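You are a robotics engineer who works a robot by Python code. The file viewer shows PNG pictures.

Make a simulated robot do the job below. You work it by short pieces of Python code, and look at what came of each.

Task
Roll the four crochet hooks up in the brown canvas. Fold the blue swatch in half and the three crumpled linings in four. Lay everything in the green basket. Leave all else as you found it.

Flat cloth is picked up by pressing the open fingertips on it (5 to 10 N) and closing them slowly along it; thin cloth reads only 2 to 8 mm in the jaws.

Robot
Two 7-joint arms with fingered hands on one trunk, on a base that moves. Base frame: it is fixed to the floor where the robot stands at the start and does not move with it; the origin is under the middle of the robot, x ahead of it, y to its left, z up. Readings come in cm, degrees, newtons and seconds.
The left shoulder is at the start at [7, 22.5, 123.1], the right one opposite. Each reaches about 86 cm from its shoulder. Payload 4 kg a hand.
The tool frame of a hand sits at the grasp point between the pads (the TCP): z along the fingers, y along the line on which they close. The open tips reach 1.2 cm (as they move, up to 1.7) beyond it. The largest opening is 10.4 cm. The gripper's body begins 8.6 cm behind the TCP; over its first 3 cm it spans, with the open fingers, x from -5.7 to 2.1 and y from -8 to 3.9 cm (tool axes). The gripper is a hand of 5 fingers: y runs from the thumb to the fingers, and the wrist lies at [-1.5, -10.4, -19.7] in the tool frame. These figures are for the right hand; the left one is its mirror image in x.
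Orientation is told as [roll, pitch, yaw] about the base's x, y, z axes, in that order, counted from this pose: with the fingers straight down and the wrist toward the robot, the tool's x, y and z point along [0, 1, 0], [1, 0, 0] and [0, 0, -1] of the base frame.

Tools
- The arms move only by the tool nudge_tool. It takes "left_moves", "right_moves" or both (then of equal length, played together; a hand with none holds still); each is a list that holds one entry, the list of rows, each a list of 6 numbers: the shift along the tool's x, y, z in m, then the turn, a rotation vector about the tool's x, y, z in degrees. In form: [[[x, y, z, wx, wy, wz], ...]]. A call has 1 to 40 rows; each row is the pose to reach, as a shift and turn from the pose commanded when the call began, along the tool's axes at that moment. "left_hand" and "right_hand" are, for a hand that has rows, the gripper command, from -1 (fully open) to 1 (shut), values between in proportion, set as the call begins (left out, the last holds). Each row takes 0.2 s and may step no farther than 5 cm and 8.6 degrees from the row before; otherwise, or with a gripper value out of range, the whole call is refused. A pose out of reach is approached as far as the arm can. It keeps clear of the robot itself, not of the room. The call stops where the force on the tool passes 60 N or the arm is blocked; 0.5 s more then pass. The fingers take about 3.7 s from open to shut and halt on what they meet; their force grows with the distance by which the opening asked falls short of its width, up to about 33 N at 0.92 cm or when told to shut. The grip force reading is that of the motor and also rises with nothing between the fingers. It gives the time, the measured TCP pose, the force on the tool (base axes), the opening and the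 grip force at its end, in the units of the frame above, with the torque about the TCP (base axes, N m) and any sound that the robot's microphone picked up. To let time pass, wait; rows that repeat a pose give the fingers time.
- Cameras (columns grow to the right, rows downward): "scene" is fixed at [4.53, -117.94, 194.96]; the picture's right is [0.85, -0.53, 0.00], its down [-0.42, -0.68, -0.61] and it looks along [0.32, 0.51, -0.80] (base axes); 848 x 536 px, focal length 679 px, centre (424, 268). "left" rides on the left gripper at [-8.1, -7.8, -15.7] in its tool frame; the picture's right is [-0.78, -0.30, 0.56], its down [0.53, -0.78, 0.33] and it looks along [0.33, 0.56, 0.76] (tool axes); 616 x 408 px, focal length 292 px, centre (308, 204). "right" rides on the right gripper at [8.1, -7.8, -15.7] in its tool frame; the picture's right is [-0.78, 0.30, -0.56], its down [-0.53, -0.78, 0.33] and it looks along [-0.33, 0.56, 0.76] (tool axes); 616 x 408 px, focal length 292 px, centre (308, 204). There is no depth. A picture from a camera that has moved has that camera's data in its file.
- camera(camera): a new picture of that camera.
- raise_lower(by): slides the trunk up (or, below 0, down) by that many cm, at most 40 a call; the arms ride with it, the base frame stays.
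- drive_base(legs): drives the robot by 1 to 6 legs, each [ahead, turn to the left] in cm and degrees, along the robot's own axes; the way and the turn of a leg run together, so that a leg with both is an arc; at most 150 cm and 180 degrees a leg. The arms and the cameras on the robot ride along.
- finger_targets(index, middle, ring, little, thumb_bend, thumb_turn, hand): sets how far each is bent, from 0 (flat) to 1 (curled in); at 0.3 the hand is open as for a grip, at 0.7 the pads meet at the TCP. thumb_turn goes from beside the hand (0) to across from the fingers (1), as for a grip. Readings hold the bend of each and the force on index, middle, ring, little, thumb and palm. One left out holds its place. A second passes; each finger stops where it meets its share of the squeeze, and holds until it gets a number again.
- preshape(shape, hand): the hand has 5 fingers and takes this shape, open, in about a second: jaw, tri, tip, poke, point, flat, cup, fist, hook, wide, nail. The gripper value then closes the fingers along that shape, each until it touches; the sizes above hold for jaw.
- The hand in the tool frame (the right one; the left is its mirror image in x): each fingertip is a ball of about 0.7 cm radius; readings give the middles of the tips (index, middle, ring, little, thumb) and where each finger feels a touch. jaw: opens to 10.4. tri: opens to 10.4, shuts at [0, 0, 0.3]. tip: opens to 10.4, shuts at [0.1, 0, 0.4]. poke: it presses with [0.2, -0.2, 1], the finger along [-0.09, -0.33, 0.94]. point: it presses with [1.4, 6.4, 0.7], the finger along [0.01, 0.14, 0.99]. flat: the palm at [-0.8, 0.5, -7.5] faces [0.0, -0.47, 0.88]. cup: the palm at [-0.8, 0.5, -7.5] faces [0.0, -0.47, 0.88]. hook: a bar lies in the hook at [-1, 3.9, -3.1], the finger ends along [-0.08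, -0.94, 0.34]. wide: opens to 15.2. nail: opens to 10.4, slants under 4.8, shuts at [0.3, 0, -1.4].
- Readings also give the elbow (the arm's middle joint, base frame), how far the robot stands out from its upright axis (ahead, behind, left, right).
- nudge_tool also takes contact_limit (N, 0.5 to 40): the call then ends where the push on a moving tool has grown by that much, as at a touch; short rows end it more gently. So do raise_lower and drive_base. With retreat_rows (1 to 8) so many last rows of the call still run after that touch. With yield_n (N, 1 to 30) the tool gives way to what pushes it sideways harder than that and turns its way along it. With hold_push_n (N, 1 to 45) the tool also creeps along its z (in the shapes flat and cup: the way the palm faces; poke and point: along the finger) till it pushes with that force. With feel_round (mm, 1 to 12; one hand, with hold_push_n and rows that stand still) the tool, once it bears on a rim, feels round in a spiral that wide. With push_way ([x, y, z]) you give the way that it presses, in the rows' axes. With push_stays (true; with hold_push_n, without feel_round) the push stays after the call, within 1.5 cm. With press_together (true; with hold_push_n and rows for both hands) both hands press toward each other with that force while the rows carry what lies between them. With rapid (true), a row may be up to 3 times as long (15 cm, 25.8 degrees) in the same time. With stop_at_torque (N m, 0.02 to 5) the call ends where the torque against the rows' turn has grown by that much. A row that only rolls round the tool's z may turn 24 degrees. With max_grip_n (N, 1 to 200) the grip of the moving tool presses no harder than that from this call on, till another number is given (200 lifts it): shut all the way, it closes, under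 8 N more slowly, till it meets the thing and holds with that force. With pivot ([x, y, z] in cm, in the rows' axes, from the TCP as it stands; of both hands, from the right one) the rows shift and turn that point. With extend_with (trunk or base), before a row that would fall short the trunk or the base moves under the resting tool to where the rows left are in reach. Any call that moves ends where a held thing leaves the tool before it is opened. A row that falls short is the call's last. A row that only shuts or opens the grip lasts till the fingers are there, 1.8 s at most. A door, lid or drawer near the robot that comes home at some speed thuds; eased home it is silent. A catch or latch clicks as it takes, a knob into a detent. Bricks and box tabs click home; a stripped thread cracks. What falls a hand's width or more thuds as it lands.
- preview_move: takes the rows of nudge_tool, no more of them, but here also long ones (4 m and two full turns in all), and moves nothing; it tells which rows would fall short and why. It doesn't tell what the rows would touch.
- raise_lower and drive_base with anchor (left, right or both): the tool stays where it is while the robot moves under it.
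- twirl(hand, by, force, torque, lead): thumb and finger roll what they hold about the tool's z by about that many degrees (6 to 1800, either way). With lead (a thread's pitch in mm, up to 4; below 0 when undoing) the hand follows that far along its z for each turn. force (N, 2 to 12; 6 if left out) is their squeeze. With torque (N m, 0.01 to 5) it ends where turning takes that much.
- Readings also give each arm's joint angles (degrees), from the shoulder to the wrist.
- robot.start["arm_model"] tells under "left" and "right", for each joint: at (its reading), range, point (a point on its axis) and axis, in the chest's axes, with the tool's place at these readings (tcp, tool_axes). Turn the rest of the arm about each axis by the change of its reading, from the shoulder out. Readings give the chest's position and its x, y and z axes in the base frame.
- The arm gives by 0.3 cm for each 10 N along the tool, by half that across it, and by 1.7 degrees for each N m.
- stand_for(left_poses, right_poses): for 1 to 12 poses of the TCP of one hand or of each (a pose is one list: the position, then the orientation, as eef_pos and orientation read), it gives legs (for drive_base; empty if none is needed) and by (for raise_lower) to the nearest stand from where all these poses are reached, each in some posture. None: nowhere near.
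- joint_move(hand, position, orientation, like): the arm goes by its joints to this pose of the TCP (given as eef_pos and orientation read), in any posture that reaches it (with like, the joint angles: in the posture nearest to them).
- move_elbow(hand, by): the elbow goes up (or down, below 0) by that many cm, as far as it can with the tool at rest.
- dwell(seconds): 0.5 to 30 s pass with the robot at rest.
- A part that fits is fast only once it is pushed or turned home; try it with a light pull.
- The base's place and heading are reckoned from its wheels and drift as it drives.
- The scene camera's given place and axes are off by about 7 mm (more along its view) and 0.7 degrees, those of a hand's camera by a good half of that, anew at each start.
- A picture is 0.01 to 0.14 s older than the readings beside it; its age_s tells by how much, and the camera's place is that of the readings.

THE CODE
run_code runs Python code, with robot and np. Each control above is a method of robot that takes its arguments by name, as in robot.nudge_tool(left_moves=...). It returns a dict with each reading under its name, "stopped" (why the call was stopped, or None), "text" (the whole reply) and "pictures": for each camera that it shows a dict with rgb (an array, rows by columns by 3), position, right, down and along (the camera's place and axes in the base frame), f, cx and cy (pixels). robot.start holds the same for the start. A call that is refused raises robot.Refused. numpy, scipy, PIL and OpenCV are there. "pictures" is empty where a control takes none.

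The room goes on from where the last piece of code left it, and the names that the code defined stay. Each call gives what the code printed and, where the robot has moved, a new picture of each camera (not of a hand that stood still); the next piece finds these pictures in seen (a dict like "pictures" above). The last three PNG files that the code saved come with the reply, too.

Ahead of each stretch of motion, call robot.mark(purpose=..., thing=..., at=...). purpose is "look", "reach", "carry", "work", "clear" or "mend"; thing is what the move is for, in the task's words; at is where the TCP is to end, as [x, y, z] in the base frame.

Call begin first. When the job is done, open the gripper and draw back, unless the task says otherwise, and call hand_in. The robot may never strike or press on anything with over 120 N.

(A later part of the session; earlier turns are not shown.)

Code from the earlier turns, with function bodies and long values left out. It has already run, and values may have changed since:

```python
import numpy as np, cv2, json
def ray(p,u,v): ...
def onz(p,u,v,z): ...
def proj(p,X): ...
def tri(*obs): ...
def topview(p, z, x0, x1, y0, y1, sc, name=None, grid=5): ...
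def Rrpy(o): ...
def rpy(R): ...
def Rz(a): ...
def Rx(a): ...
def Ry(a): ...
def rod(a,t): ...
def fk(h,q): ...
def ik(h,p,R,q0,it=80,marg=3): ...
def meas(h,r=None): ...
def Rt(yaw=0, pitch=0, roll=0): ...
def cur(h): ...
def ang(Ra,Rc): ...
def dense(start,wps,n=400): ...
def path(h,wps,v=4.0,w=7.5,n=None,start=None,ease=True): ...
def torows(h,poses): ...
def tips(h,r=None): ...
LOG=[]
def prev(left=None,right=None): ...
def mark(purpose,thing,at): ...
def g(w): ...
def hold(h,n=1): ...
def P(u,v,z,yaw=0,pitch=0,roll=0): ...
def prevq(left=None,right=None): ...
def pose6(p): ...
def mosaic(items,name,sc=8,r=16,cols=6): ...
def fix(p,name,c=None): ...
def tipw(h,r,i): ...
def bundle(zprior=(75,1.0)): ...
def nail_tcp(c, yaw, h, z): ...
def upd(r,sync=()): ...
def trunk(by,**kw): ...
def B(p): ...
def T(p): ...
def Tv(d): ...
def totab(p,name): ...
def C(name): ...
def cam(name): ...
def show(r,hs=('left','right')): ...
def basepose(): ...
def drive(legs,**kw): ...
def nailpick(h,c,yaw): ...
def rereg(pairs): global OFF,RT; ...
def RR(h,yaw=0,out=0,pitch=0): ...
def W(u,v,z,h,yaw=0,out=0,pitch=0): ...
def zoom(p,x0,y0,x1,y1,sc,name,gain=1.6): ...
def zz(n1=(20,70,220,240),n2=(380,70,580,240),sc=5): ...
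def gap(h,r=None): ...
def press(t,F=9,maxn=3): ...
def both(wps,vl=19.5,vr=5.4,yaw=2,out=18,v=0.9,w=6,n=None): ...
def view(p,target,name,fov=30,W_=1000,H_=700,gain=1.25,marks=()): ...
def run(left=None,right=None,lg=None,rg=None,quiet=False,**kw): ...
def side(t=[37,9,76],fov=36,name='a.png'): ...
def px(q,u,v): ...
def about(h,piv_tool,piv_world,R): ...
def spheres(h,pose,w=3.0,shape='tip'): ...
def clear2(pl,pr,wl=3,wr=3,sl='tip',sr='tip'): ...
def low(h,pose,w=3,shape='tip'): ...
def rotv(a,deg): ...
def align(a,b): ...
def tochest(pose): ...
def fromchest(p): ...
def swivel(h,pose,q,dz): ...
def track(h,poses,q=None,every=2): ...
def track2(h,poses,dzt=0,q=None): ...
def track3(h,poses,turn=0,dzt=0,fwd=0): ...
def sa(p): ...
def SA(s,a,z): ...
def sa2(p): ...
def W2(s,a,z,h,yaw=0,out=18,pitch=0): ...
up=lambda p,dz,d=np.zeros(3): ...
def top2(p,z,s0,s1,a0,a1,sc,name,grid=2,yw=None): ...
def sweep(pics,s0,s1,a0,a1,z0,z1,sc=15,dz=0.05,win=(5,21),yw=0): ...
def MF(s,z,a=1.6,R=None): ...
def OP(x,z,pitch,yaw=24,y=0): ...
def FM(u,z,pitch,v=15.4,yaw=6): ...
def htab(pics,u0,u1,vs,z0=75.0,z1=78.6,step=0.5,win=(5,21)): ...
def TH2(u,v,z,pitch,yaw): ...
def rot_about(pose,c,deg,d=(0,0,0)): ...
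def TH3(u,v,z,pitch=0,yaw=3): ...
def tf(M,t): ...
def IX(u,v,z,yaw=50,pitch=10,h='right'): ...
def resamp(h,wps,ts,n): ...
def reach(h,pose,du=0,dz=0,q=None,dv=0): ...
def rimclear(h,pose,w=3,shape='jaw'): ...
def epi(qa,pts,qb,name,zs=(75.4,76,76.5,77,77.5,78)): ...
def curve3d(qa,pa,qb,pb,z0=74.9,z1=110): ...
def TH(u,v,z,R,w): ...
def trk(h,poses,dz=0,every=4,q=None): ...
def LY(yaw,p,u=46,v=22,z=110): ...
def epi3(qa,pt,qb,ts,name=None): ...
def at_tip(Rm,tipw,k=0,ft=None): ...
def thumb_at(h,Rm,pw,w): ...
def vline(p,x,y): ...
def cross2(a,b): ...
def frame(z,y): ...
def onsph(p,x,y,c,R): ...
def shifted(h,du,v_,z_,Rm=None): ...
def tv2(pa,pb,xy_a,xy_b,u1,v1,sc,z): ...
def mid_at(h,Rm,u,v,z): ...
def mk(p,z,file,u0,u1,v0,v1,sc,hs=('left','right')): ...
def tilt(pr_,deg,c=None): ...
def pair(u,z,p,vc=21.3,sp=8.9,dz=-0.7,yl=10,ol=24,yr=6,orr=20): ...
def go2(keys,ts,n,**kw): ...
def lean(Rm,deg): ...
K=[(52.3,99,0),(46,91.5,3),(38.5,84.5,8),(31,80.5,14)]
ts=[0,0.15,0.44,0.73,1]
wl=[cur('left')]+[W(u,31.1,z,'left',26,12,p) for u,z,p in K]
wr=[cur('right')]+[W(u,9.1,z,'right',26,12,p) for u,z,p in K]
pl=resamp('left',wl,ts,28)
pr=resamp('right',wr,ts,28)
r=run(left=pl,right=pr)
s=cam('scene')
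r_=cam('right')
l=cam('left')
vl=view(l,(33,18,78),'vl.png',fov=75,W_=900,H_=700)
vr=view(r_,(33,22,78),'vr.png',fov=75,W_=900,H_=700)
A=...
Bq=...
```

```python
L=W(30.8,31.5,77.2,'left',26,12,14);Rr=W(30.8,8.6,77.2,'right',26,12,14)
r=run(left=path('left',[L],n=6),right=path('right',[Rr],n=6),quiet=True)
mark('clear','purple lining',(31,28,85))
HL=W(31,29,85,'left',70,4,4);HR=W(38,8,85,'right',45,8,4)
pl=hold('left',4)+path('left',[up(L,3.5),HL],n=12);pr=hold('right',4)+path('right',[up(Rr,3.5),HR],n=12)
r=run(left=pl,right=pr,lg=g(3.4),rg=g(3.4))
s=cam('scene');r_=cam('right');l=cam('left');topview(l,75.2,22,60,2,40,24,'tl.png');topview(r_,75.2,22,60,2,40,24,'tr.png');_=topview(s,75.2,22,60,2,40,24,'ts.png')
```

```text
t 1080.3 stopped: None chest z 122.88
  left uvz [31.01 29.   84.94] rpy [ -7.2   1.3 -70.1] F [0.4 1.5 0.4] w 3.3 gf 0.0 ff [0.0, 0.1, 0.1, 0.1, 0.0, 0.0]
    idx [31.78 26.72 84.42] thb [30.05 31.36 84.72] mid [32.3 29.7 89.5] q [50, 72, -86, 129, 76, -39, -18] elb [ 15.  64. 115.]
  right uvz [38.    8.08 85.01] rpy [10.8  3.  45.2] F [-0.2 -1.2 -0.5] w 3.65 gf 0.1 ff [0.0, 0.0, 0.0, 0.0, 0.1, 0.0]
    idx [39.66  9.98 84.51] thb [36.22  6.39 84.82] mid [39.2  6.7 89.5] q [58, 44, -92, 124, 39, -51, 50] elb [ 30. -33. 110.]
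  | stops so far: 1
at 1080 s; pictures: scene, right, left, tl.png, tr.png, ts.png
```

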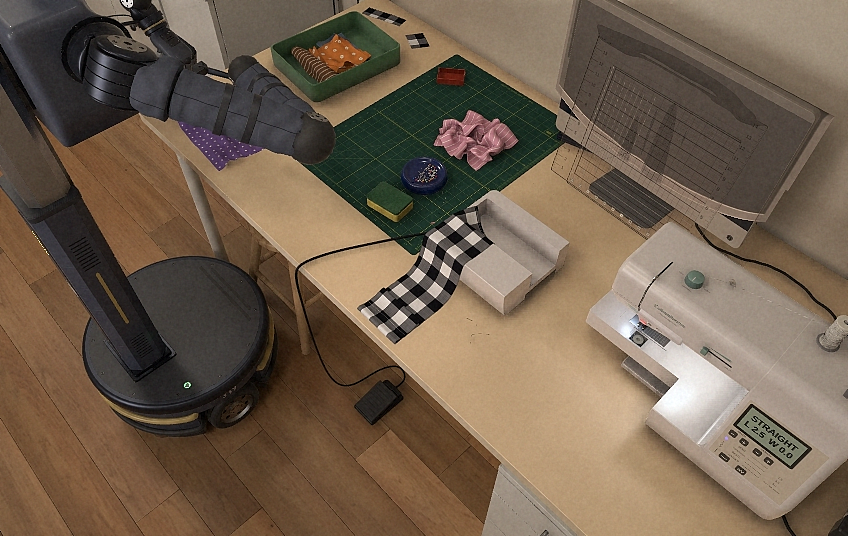

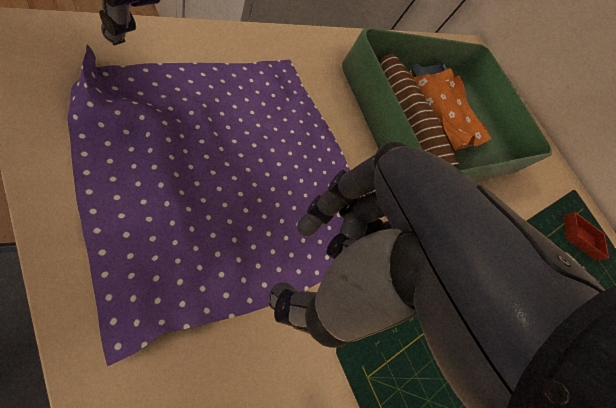

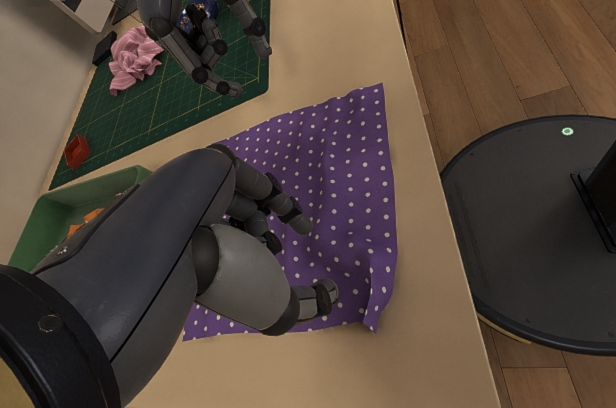

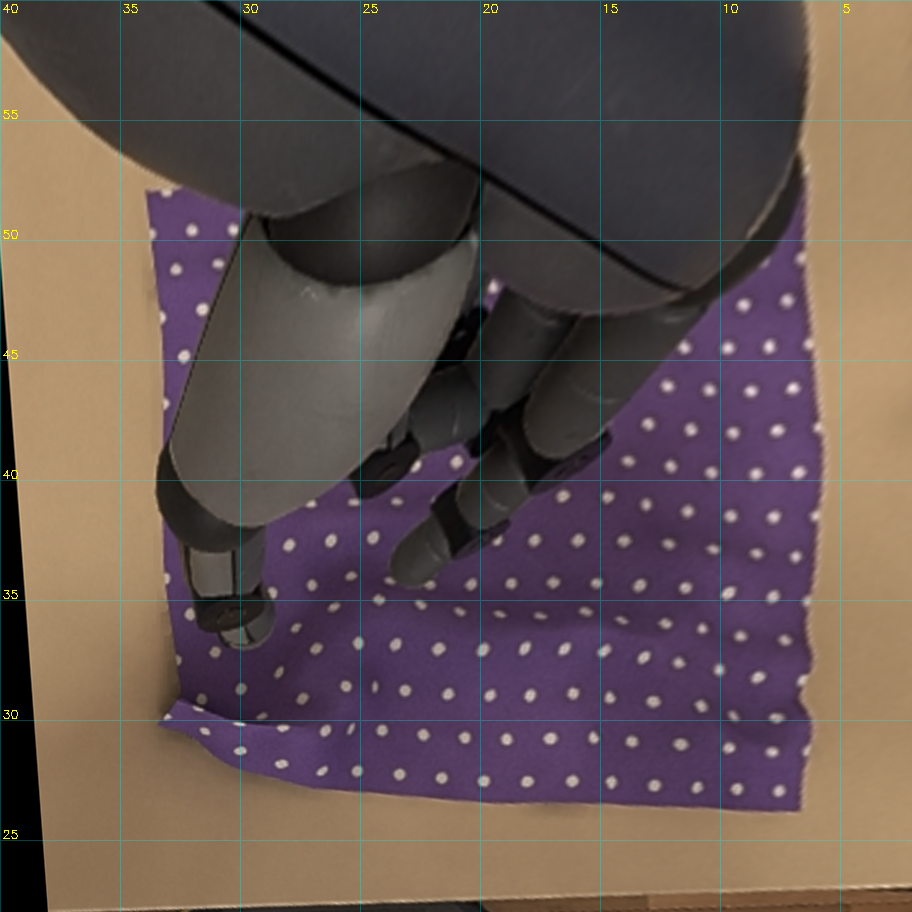

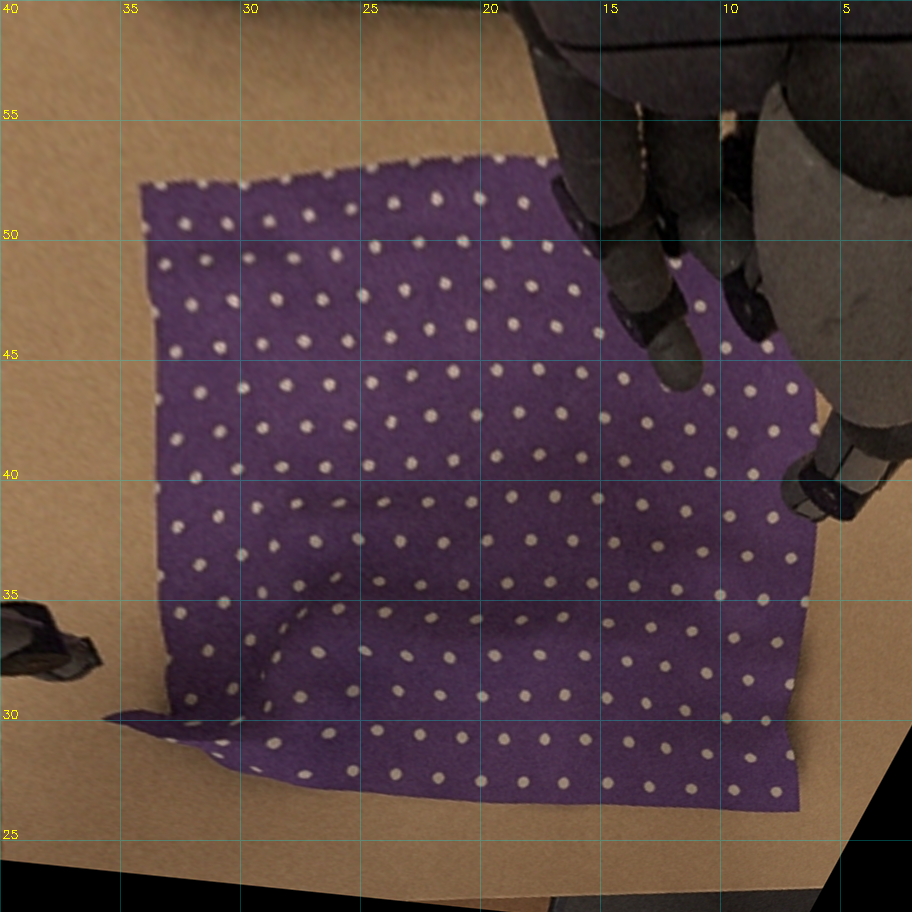

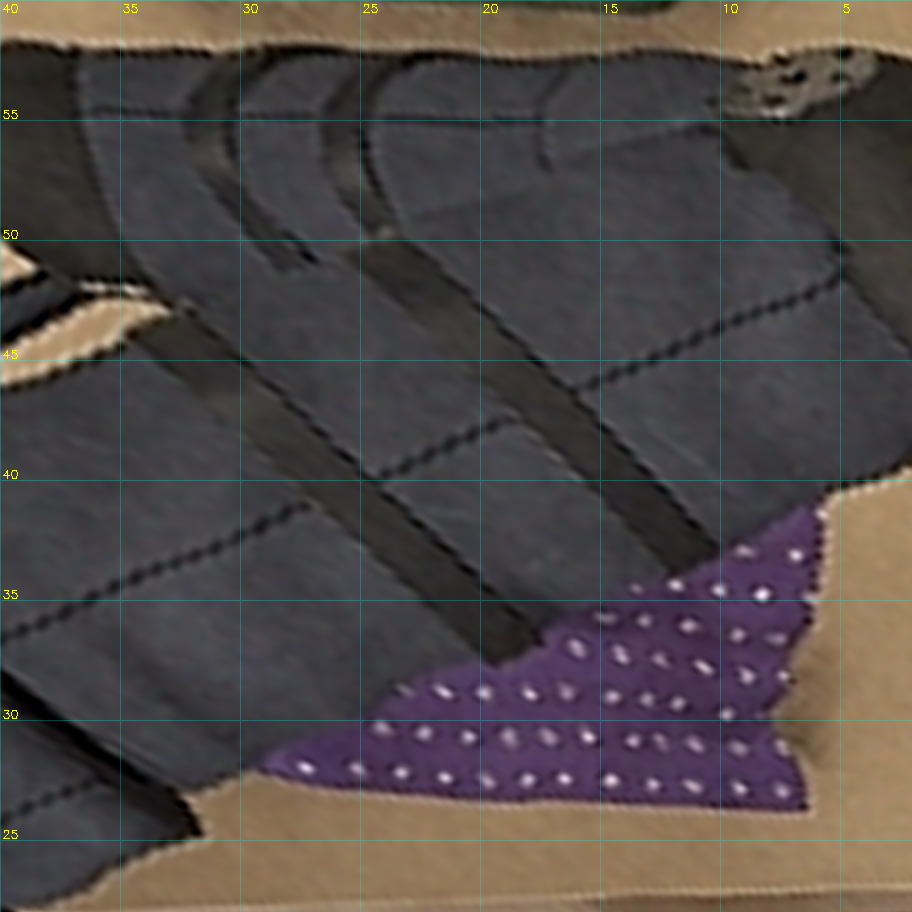

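```python
def fold1(uL,vL,uR,vR,name,u0=31.0):
    yaw=np.degrees(np.arctan2(vR-vL,uR-uL))
    PL=W(uL,vL,76.35,'left',90-yaw,0,0);PR=W(uR,vR,76.35,'right',90+yaw,0,0)
    pl=path('left',[up(PL,4,np.array([0,2,0])),up(PL,0.9)],n=14);pr=path('right',[up(PR,5,np.array([-1,-2,0])),up(PR,0.9)],n=14)
    print('clear',min(clear2(a,b,3.4,3.4)[0] for a,b in zip(pl,pr)),rimclear('right',PR,3.5,'tip'))
    mark('reach',name+': middle line for the first fold',PR[0])
    run(left=pl,right=pr,lg=g(3.5),rg=g(3.5),quiet=True)
    mark('work',name+': first fold',(42,11.5,76.7))
    press({'left':PL,'right':PR},8)
    run(left=hold('left',13),right=hold('right',13),lg=1,rg=1,hold_push_n=7,max_grip_n=7.9)
    L=cur('left');Rr=cur('right');sp=np.linalg.norm(L[0][:2]-Rr[0][:2])
    m=lambda a,b:(a+b)/2
    wl=[L,up(L,4,np.array([0.2,0.5,0])),W(m(uL,u0),m(vL,27.5),87,'left',90-yaw/2,0,0),W(u0,27.5,91,'left',90,0,0)]
    wr=[Rr,up(Rr,4,np.array([0.2,0.5,0])),W(m(uL,u0)+sp-0.05,m(vR,27.5),87,'right',90+yaw/2,0,0),W(u0+sp,27.5,91,'right',90,0,0)]
    ts=[0,0.28,0.68,1]
    r=run(left=[L,L]+resamp('left',wl,ts,14),right=[Rr,Rr]+resamp('right',wr,ts,14),lg=1,rg=1,max_grip_n=15)
    print(r['left_fingertips'],r['right_fingertips']);return sp
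sp=fold1(29.4,20.3,50.7,20.7,'purple lining')
s=cam('scene');r_=cam('right');l=cam('left');_=view(s,(42,27,84),'sv.png',fov=20);_=view(l,(36,27,84),'vl.png',fov=70,W_=900,H_=700)
```

```text
clear 9.3 3.2
t 1085.0 stopped: None chest z 122.81
  left uvz [29.46 20.24 76.07] rpy [  0.5   0.  -88.8] F [0.2 1.3 5.9] w 2.75 gf 3.6 ff [0.0, 0.1, 0.1, 0.1, 0.0, 0.1]
    idx [29.45 18.87 75.91] thb [29.51 21.64 76.02] mid [30.2 20.7 81.3] q [44, 52, -93, 119, 57, -37, -23] elb [ 22.  58. 107.]
  right uvz [50.71 20.73 76.16] rpy [-0.1  0.2 91. ] F [ 0.6 -1.1  5.8] w 3.45 gf 6.1 ff [0.0, 0.0, 0.0, 0.1, 0.1, 0.0]
    idx [50.57 22.66 75.94] thb [50.65 18.69 75.92] mid [51.6 20.4 81. ] q [62, 10, -95, 65, 94, -40, -44] elb [ 37. -14. 107.]
  | stops so far: 1
t 1088.1 stopped: None chest z 122.82
  left uvz [29.46 20.28 76.1 ] rpy [  0.5   0.1 -88.8] F [-0.8  0.3  7.4] w 1.21 gf 7.6 ff [0.1, 0.0, 0.0, 0.0, 0.0, 0.1]
    idx [29.24 19.61 75.89] thb [29.3  21.05 75.97] mid [30.2 20.5 82. ] q [44, 52, -93, 119, 57, -37, -23] elb [ 22.  58. 107.]
  right uvz [50.65 20.79 76.14] rpy [-0.2  0.  91. ] F [0.7 0.7 6.2] w 0.86 gf 7.8 ff [1.4, 0.0, 0.1, 0.1, 0.0, 0.0]
    idx [50.6  21.58 75.94] thb [50.7  20.06 75.93] mid [51.4 20.6 82. ] q [62, 10, -95, 65, 94, -40, -44] elb [ 37. -14. 107.]
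  | right_touch: [[0.44, 0.83, 1.16], -, -, -, -] | stops so far: 1
t 1091.7 stopped: None chest z 122.86
  left uvz [30.92 27.57 90.98] rpy [  0.6   0.  -89.8] F [-0.6  0.9 -1.7] w 0.88 gf 14.8 ff [0.1, 0.0, 0.1, 0.0, 0.0, 0.1]
    idx [30.45 27.08 90.74] thb [30.8  28.28 90.73] mid [31.7 27.8 96.9] q [58, 72, -84, 135, 87, -48, -36] elb [ 17.  64. 117.]
  right uvz [52.32 27.58 90.9 ] rpy [-0.1  0.2 90. ] F [0.3 0.5 0.6] w 0.77 gf 15.0 ff [0.1, 0.0, 0.1, 0.1, 0.0, 0.0]
    idx [52.1  28.24 90.63] thb [52.23 26.89 90.69] mid [53.1 27.4 96.8] q [76, 3, -91, 69, 94, -50, -29] elb [ 40. -11. 115.]
  | stops so far: 1
[[-0.48, 0.49, 0.23], [0.81, -0.26, -5.88], [2.48, -0.55, -6.49], [3.73, -0.6, -6.92], [-0.12, -0.71, 0.25]] [[0.22, 0.66, 0.27], [-0.76, -0.23, -5.89], [-2.54, -0.42, -6.63], [-3.66, -0.51, -6.96], [0.09, -0.69, 0.21]]
at 1092 s; pictures: scene, right, left, sv.png, vl.png
```

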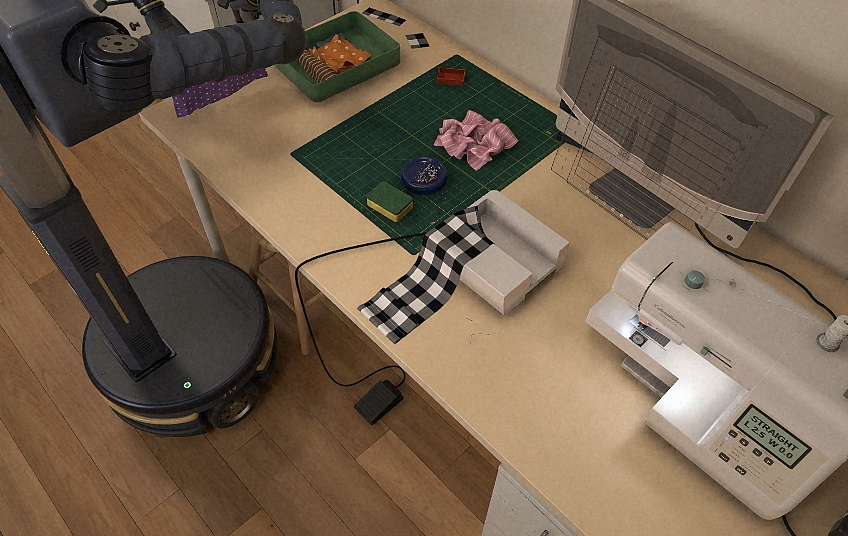

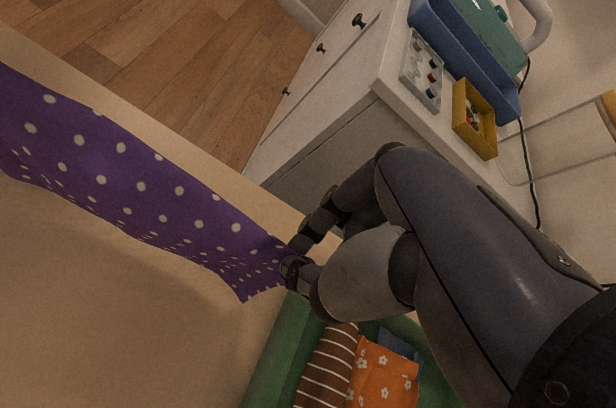

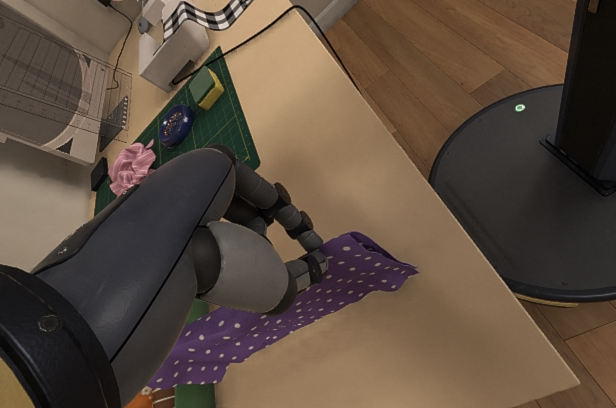

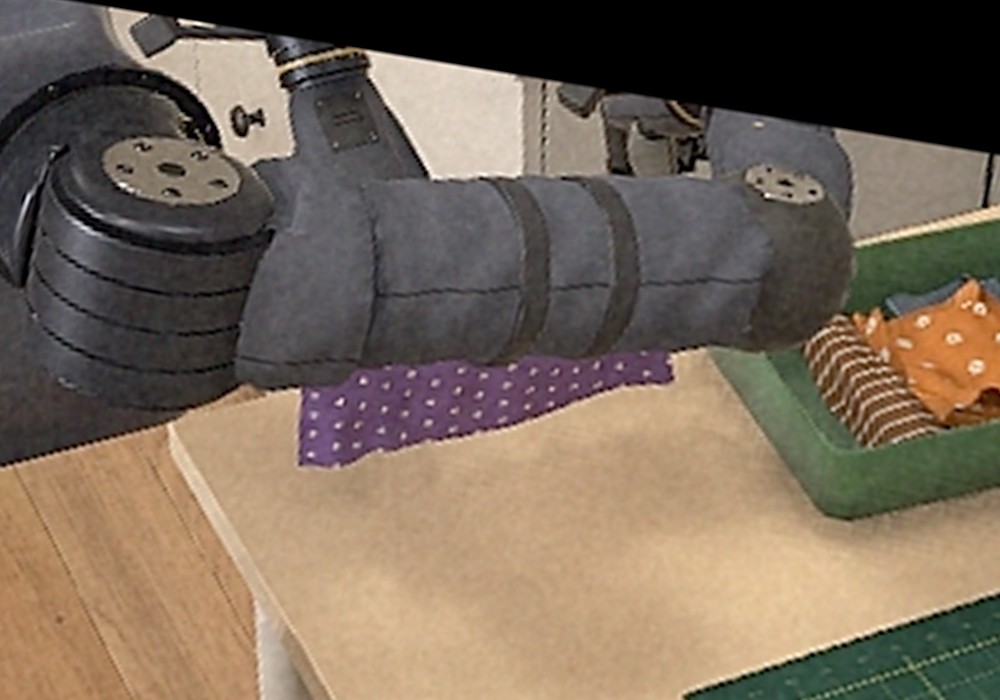

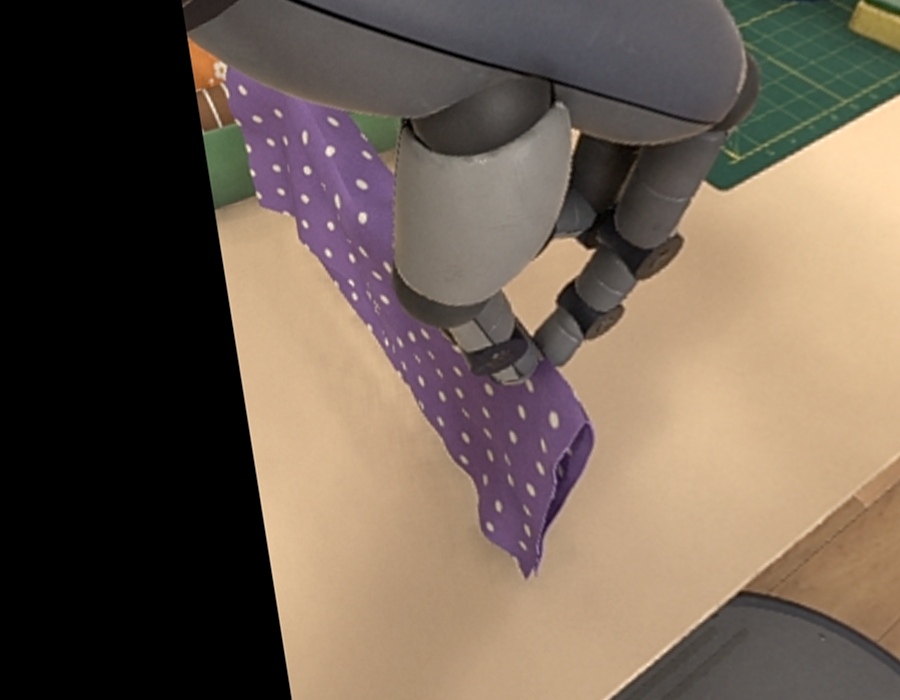

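```python
def lay1(sp,name,u0=31.0):
    K=[(26,88.8),(21.5,84.2),(16.5,79.8),(12.8,77.2),(11.5,76.7)];ts=[0,0.16,0.44,0.72,0.92,1]
    wl=[cur('left')]+[W(u0,v,z,'left',90,0,0) for v,z in K];wr=[cur('right')]+[W(u0+sp,v,z,'right',90,0,0) for v,z in K]
    pl=resamp('left',wl,ts,20);pr=resamp('right',wr,ts,20)
    print(min(rimclear('right',p,3.4,'tip') for p in pr))
    run(left=pl,right=pr,quiet=True)
    L=cur('left');Rr=cur('right')
    HL=W(40,29,84.5,'left',22,16,0);HR=W(43,9.5,84.5,'right',20,17,0)
    mark('reach',name+': middle of the strip for the second fold',HL[0])
    pl=hold('left',4)+path('left',[up(L,3.5),W(33,22,84,'left',62,6,0),HL],n=20);pr=hold('right',4)+path('right',[up(Rr,3.5),W(50,8,84,'right',62,6,0),HR],n=20)
    print(min(clear2(a,b,4,4)[0] for a,b in zip(pl,pr)))
    return run(left=pl,right=pr,lg=g(4),rg=g(4))
r=lay1(sp,'purple lining')
r_=cam('right');l=cam('left')
topview(l,75.3,24,60,4,34,28,'tl.png');_=topview(r_,75.3,24,60,4,34,28,'tr.png')
```

```text
1.1
9.0
t 1105.7 stopped: None chest z 122.84
  left uvz [39.85 29.06 84.66] rpy [-15.6  -0.4 -21.9] F [0.7 0.9 1.2] w 4.05 gf 0.0 ff [0.0, 0.0, 0.0, 0.0, 0.0, 0.0]
    idx [42.39 27.94 84.34] thb [37.19 30.03 84.34] mid [40.2 31.2 89. ] q [32, 67, -67, 126, 40, -39, 48] elb [ 15.  63. 111.]
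  right uvz [43.01  9.59 84.61] rpy [16.9  0.  19.9] F [ 0.2  0.3 -1. ] w 4.22 gf 0.0 ff [0.0, 0.0, 0.0, 0.0, 0.0, 0.0]
    idx [45.54 10.67 84.22] thb [40.2   8.64 84.3 ] mid [43.4  7.3 88.8] q [47, 40, -82, 120, 24, -58, 74] elb [ 29. -31. 105.]
  | stops so far: 1
at 1106 s; pictures: scene, right, left, tl.png, tr.png
```

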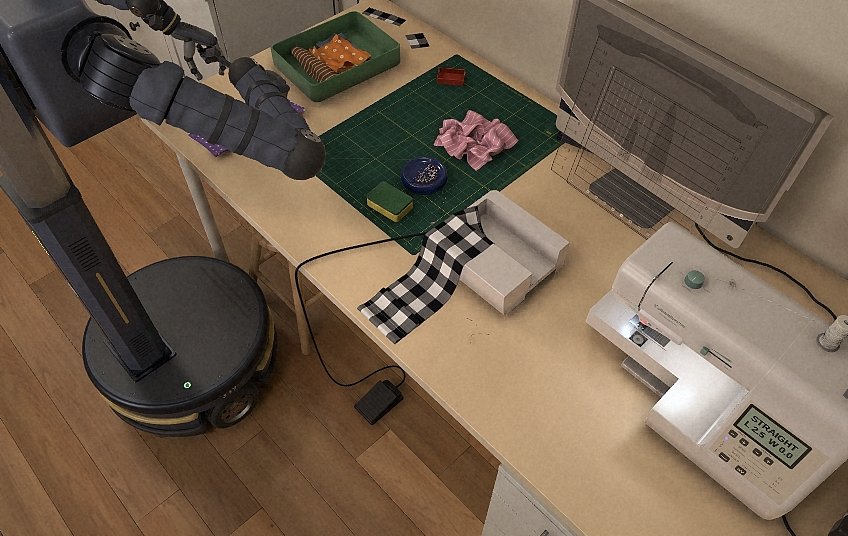

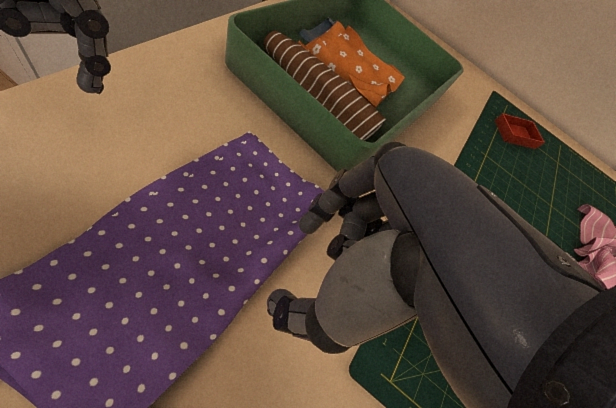

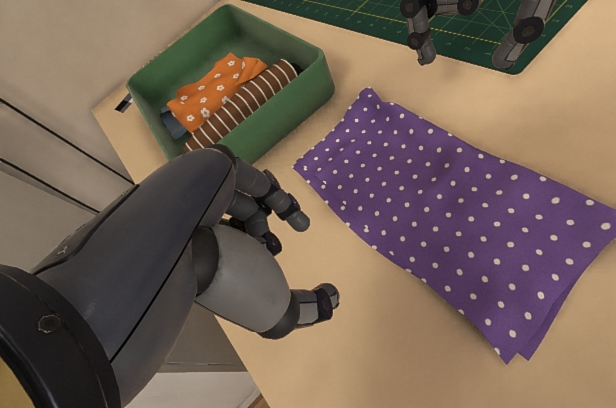

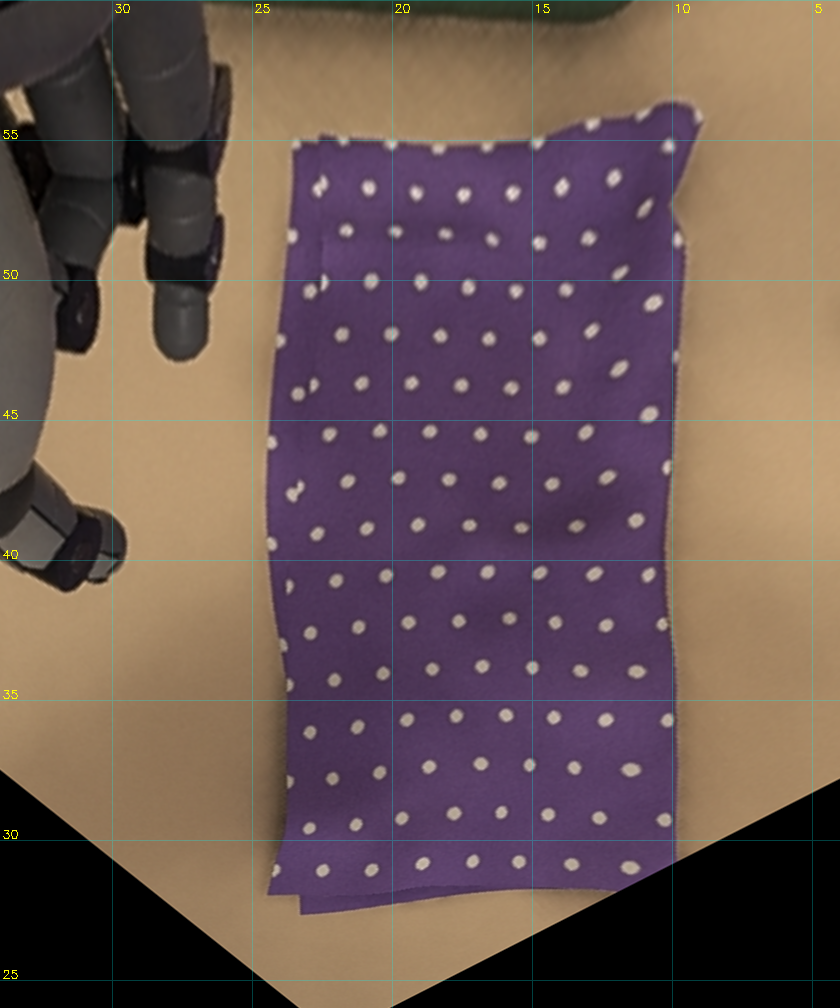

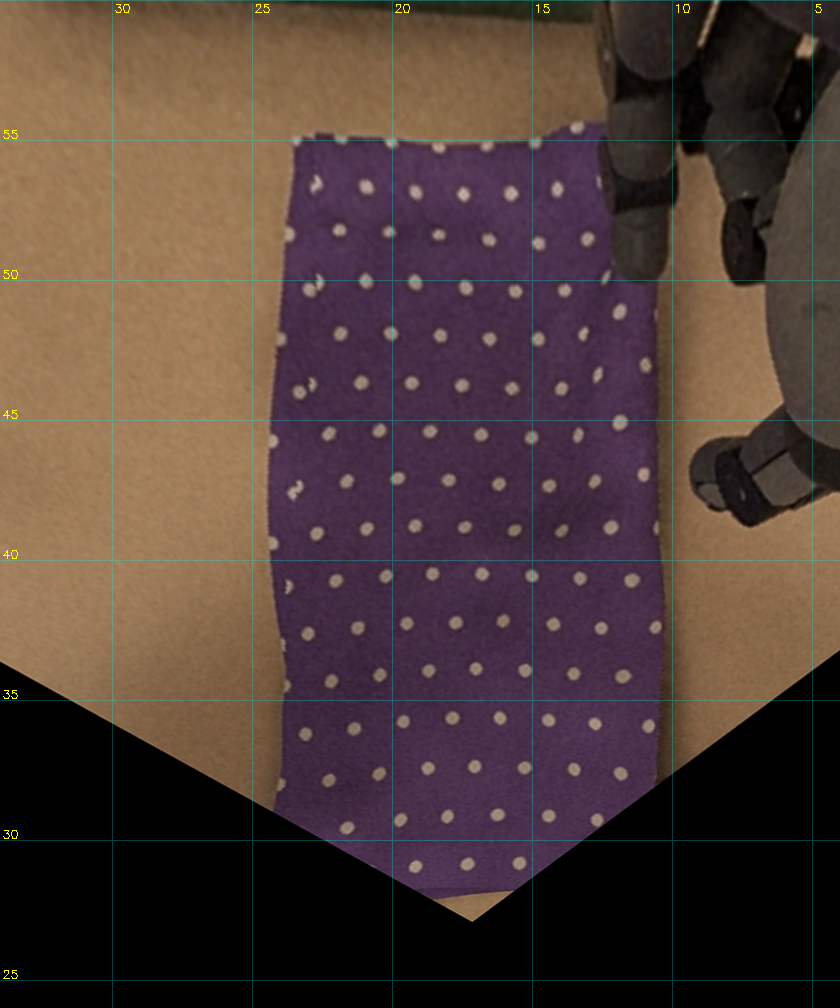

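```python
PL=mid_at('left',RR('left',0,20,0),41.3,23.7,76.3);PR=mid_at('right',RR('right',3,19,0),41.8,12.5,76.35)
print(PL[0],PR[0],clear2(PL,PR,4,4))
pl=path('left',[up(PL,4,np.array([-0.3,1.8,0])),up(PL,1.3,np.array([0,0.6,0]))],n=11);pr=path('right',[up(PR,4,np.array([0,-1,0])),up(PR,0.5)],n=11)
print([clear2(a,b,4,4)[0] for a,b in zip(pl,pr)][::2])
r=run(left=pl,right=pr,lg=g(3.7),quiet=True)
mark('work','purple lining: second fold',(42,18,80))
r=press({'right':PR},6)
c=cur('right')
r=run(right=path('right',[(c[0]+[0,-1.15,0],c[1])],n=4,ease=False))
r_=cam('right');l=cam('left')
mk(l,75.2,'tl.png',34,50,8,28,48);mk(r_,75.2,'tr.png',34,50,8,28,48)
```

```text
[41.33       23.81756511 76.3       ] [41.91606845 12.38708743 76.35      ] (0.9, [33.0, 21.0, 95.0])
[13.1, 10.8, 8.0, 5.0, 2.6, 1.5]
t 1109.6 stopped: None chest z 122.78
  right uvz [41.91 12.65 76.22] rpy [19.   0.   2.9] F [ 0.1 -1.7  6.1] w 2.71 gf 1.1 ff [0.1, 0.0, 0.0, 0.0, 0.0, 0.1]
    idx [43.6  12.93 75.97] thb [40.08 12.66 76.08] mid [41.6 10.2 80.7] q [33, 30, -82, 110, 1, -64, 94] elb [ 25. -26.  98.]
  | stops so far: 1
t 1110.9 stopped: None chest z 122.78
  right uvz [41.92 11.73 76.23] rpy [19.2 -0.2  3. ] F [-0.6  1.6  6.1] w 2.4 gf 0.6 ff [0.1, 0.1, 0.0, 0.0, 0.1, 0.1]
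    idx [43.61 12.02 75.99] thb [40.09 11.88 75.99] mid [41.7  9.3 80.6] q [33, 32, -82, 111, 1, -63, 94] elb [ 25. -27.  99.]
  | stops so far: 1
at 1111 s; pictures: scene, right, left, tl.png, tr.png
```

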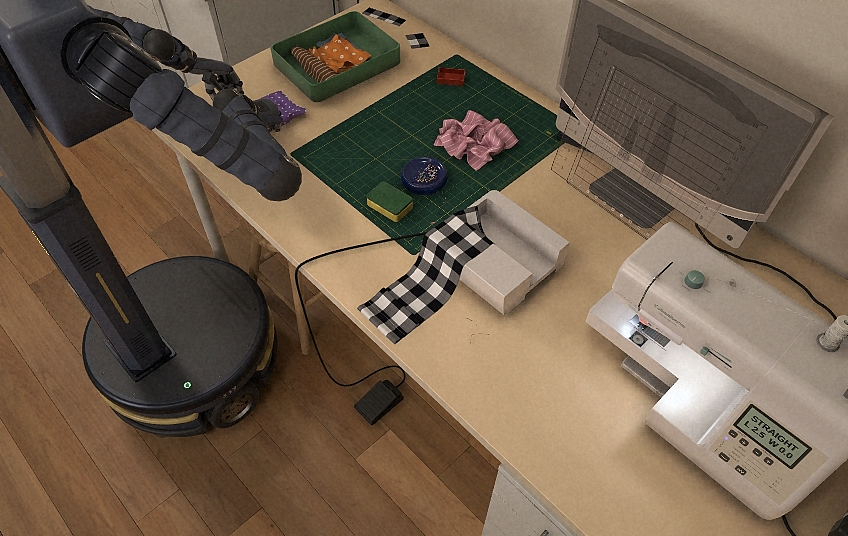

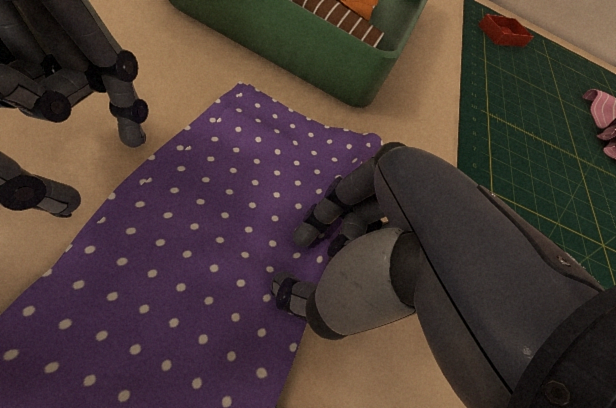

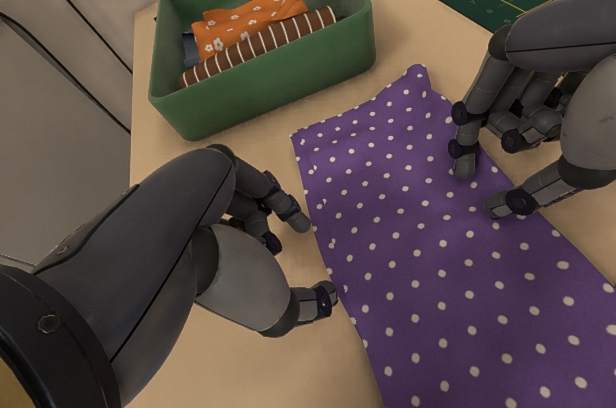

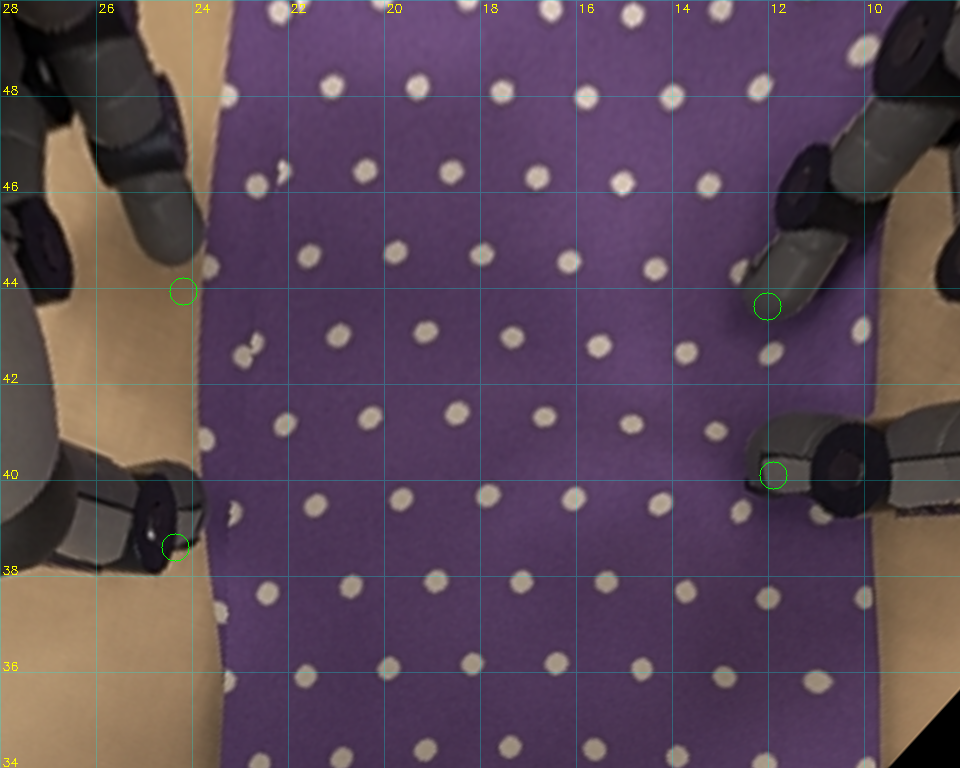

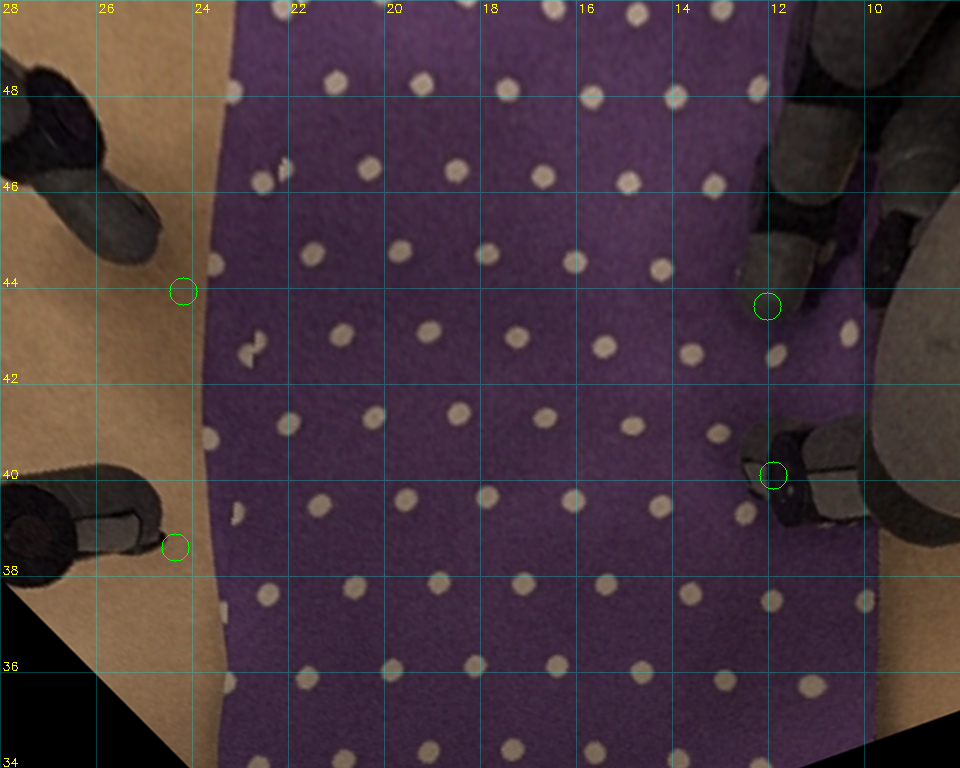

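```python
for r in LOG[-6:]:
    print(r['t'],r.get('right_width'),r.get('right_gripper_force'),r.get('right_bend'),np.round(r.get('right_fingertips'),2)[[0,4]].tolist() if 'right_fingertips' in r else None,r.get('right_ft_force'),r.get('right_eef_pos'),'| L',r.get('left_width'))
_=view(l,(42,12,76),'vl.png',fov=30,W_=900,H_=700)
```

```text
1091.7 0.77 15.0 [0.7, 1.0, 1.0, 1.0, 0.68, 1.0] [[0.22, 0.66, 0.27], [0.09, -0.69, 0.21]] [0.2, 0.5, 0.6] [46.46, 37.31, 90.9] | L 0.88
1099.4 0.77 14.7 [0.7, 1.0, 1.0, 1.0, 0.68, 1.0] [[0.22, 0.66, 0.27], [0.09, -0.69, 0.21]] [0.1, 0.6, 1.3] [49.57, 21.53, 76.53] | L 0.88
1105.7 4.22 0.0 [0.54, 0.93, 0.95, 0.96, 0.52, 1.0] [[0.03, 2.75, 0.42], [-0.03, -2.97, 0.31]] [0.1, 0.3, -1.0] [40.89, 17.84, 84.61] | L 4.05
1108.3 4.2 7.4 [0.54, 0.93, 0.95, 0.96, 0.53, 1.0] [[0.03, 2.75, 0.42], [-0.03, -2.97, 0.31]] [-0.1, -1.2, -0.3] [39.26, 20.42, 76.93] | L 3.76
1109.6 2.71 1.1 [0.63, 0.95, 0.97, 0.98, 0.6, 1.0] [[0.11, 1.7, 0.3], [0.05, -1.83, 0.17]] [0.4, -1.7, 6.1] [39.21, 20.62, 76.22] | L 3.76
1110.9 2.4 0.6 [0.63, 0.94, 0.96, 0.97, 0.61, 1.0] [[0.11, 1.7, 0.3], [0.16, -1.82, 0.3]] [-0.9, 1.4, 6.1] [39.4, 19.72, 76.23] | L 3.76
at 1111 s; pictures: vl.png
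```

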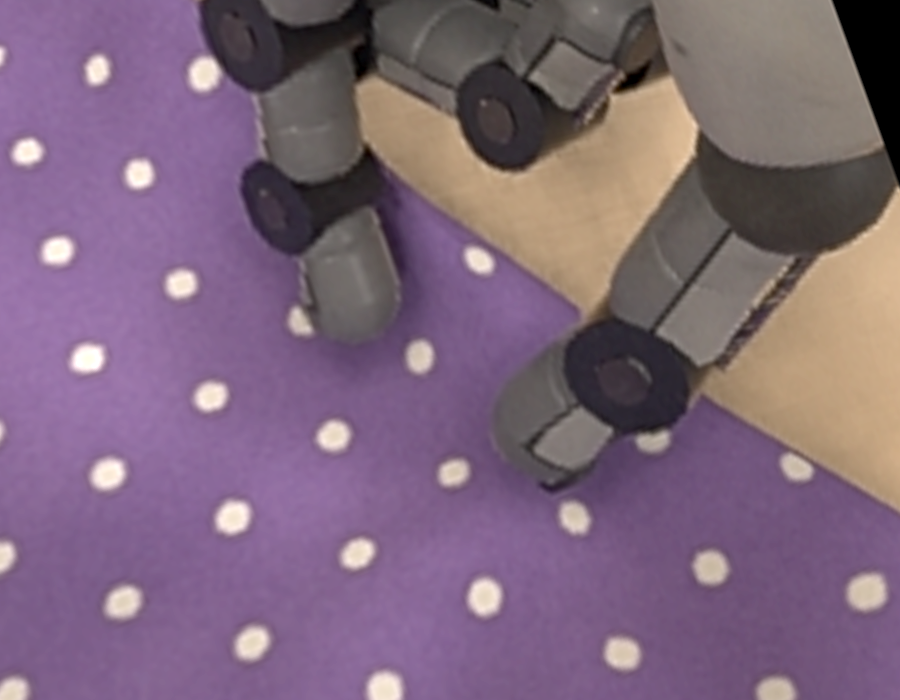

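```python
def press2(t,w,F=8,maxn=3):
    kw={('lg' if h=='left' else 'rg'):g(w[h]) for h in t}
    r=run(**{h:[t[h]]*3 for h in t},hold_push_n=F,quiet=True,**kw)
    for k in range(maxn):
        if all(r[h+'_ft_force'][2]>F-2.5 for h in t):break
        r=run(**{h:hold(h,3) for h in t},hold_push_n=F,quiet=True,**kw)
    show(r,tuple(t));return r
PL=W(41.45,22.0,76.35,'left',6,22,0);PR=W(41.9,11.3,76.35,'right',5,20,0)
print(clear2(PL,PR,4.6,4.6))
r=run(left=path('left',[up(PL,1.3),up(PL,0.8)],n=5),right=path('right',[up(cur('right'),1.3),up(PR,1.3),up(PR,0.9)],n=5),lg=g(4.7),rg=g(4.4),max_grip_n=16)
r=press2({'left':PL,'right':PR},{'left':4.7,'right':4.4},9)
l=cam('left');mk(l,75.2,'tl.png',34,50,8,28,48)
```

```text
(2.4, [33.0, 21.0, 95.0])
t 1112.4 stopped: None chest z 122.78
  left uvz [41.56 21.94 77.17] rpy [-21.7  -0.7  -5.8] F [-0.3  1.3 -0.6] w 4.6 gf 0.0 ff [0.0, 0.0, 0.1, 0.0, 0.1, 0.0]
    idx [44.6  21.48 76.84] thb [38.52 22.21 76.91] mid [41.4 24.6 81.2] q [20, 49, -64, 116, 12, -45, 74] elb [ 15.  57. 101.]
  right uvz [41.92 11.4  77.08] rpy [19.6  0.2  4.8] F [ 0.7 -0.7 -2.4] w 4.4 gf 0.0 ff [0.0, 0.0, 0.0, 0.0, 0.0, 0.0]
    idx [44.8  11.8  76.68] thb [38.85 11.29 76.87] mid [41.8  8.9 81.3] q [34, 33, -82, 112, 3, -62, 92] elb [ 25. -27.  99.]
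  | stops so far: 1
t 1113.5 stopped: None chest z 122.79
  left uvz [41.52 21.77 76.23] rpy [-21.9  -0.3  -6.1] F [ 0.1  5.7 10. ] w 4.69 gf 0.0 ff [0.1, 0.0, 0.0, 0.1, 3.6, 0.0]
    idx [44.55 21.29 75.87] thb [38.35 22.03 75.93] mid [41.4 24.4 80.3] q [20, 48, -64, 114, 12, -43, 73] elb [ 15.  57. 101.]
  right uvz [41.93 11.5  76.26] rpy [19.8 -0.1  4.8] F [ 1.2 -2.9 10.6] w 4.49 gf 0.1 ff [0.0, 0.0, 0.0, 0.0, 6.2, 0.1]
    idx [44.81 11.9  75.87] thb [38.87 11.39 76.03] mid [41.7  9.  80.4] q [33, 33, -81, 110, 2, -60, 92] elb [ 25. -27.  99.]
  | left_touch: [-, -, -, -, [0.48, -3.36, 1.05]] | right_touch: [-, -, -, -, [-0.63, -3.17, 1.14]] | stops so far: 1
at 1113 s; pictures: scene, right, left, tl.png
```

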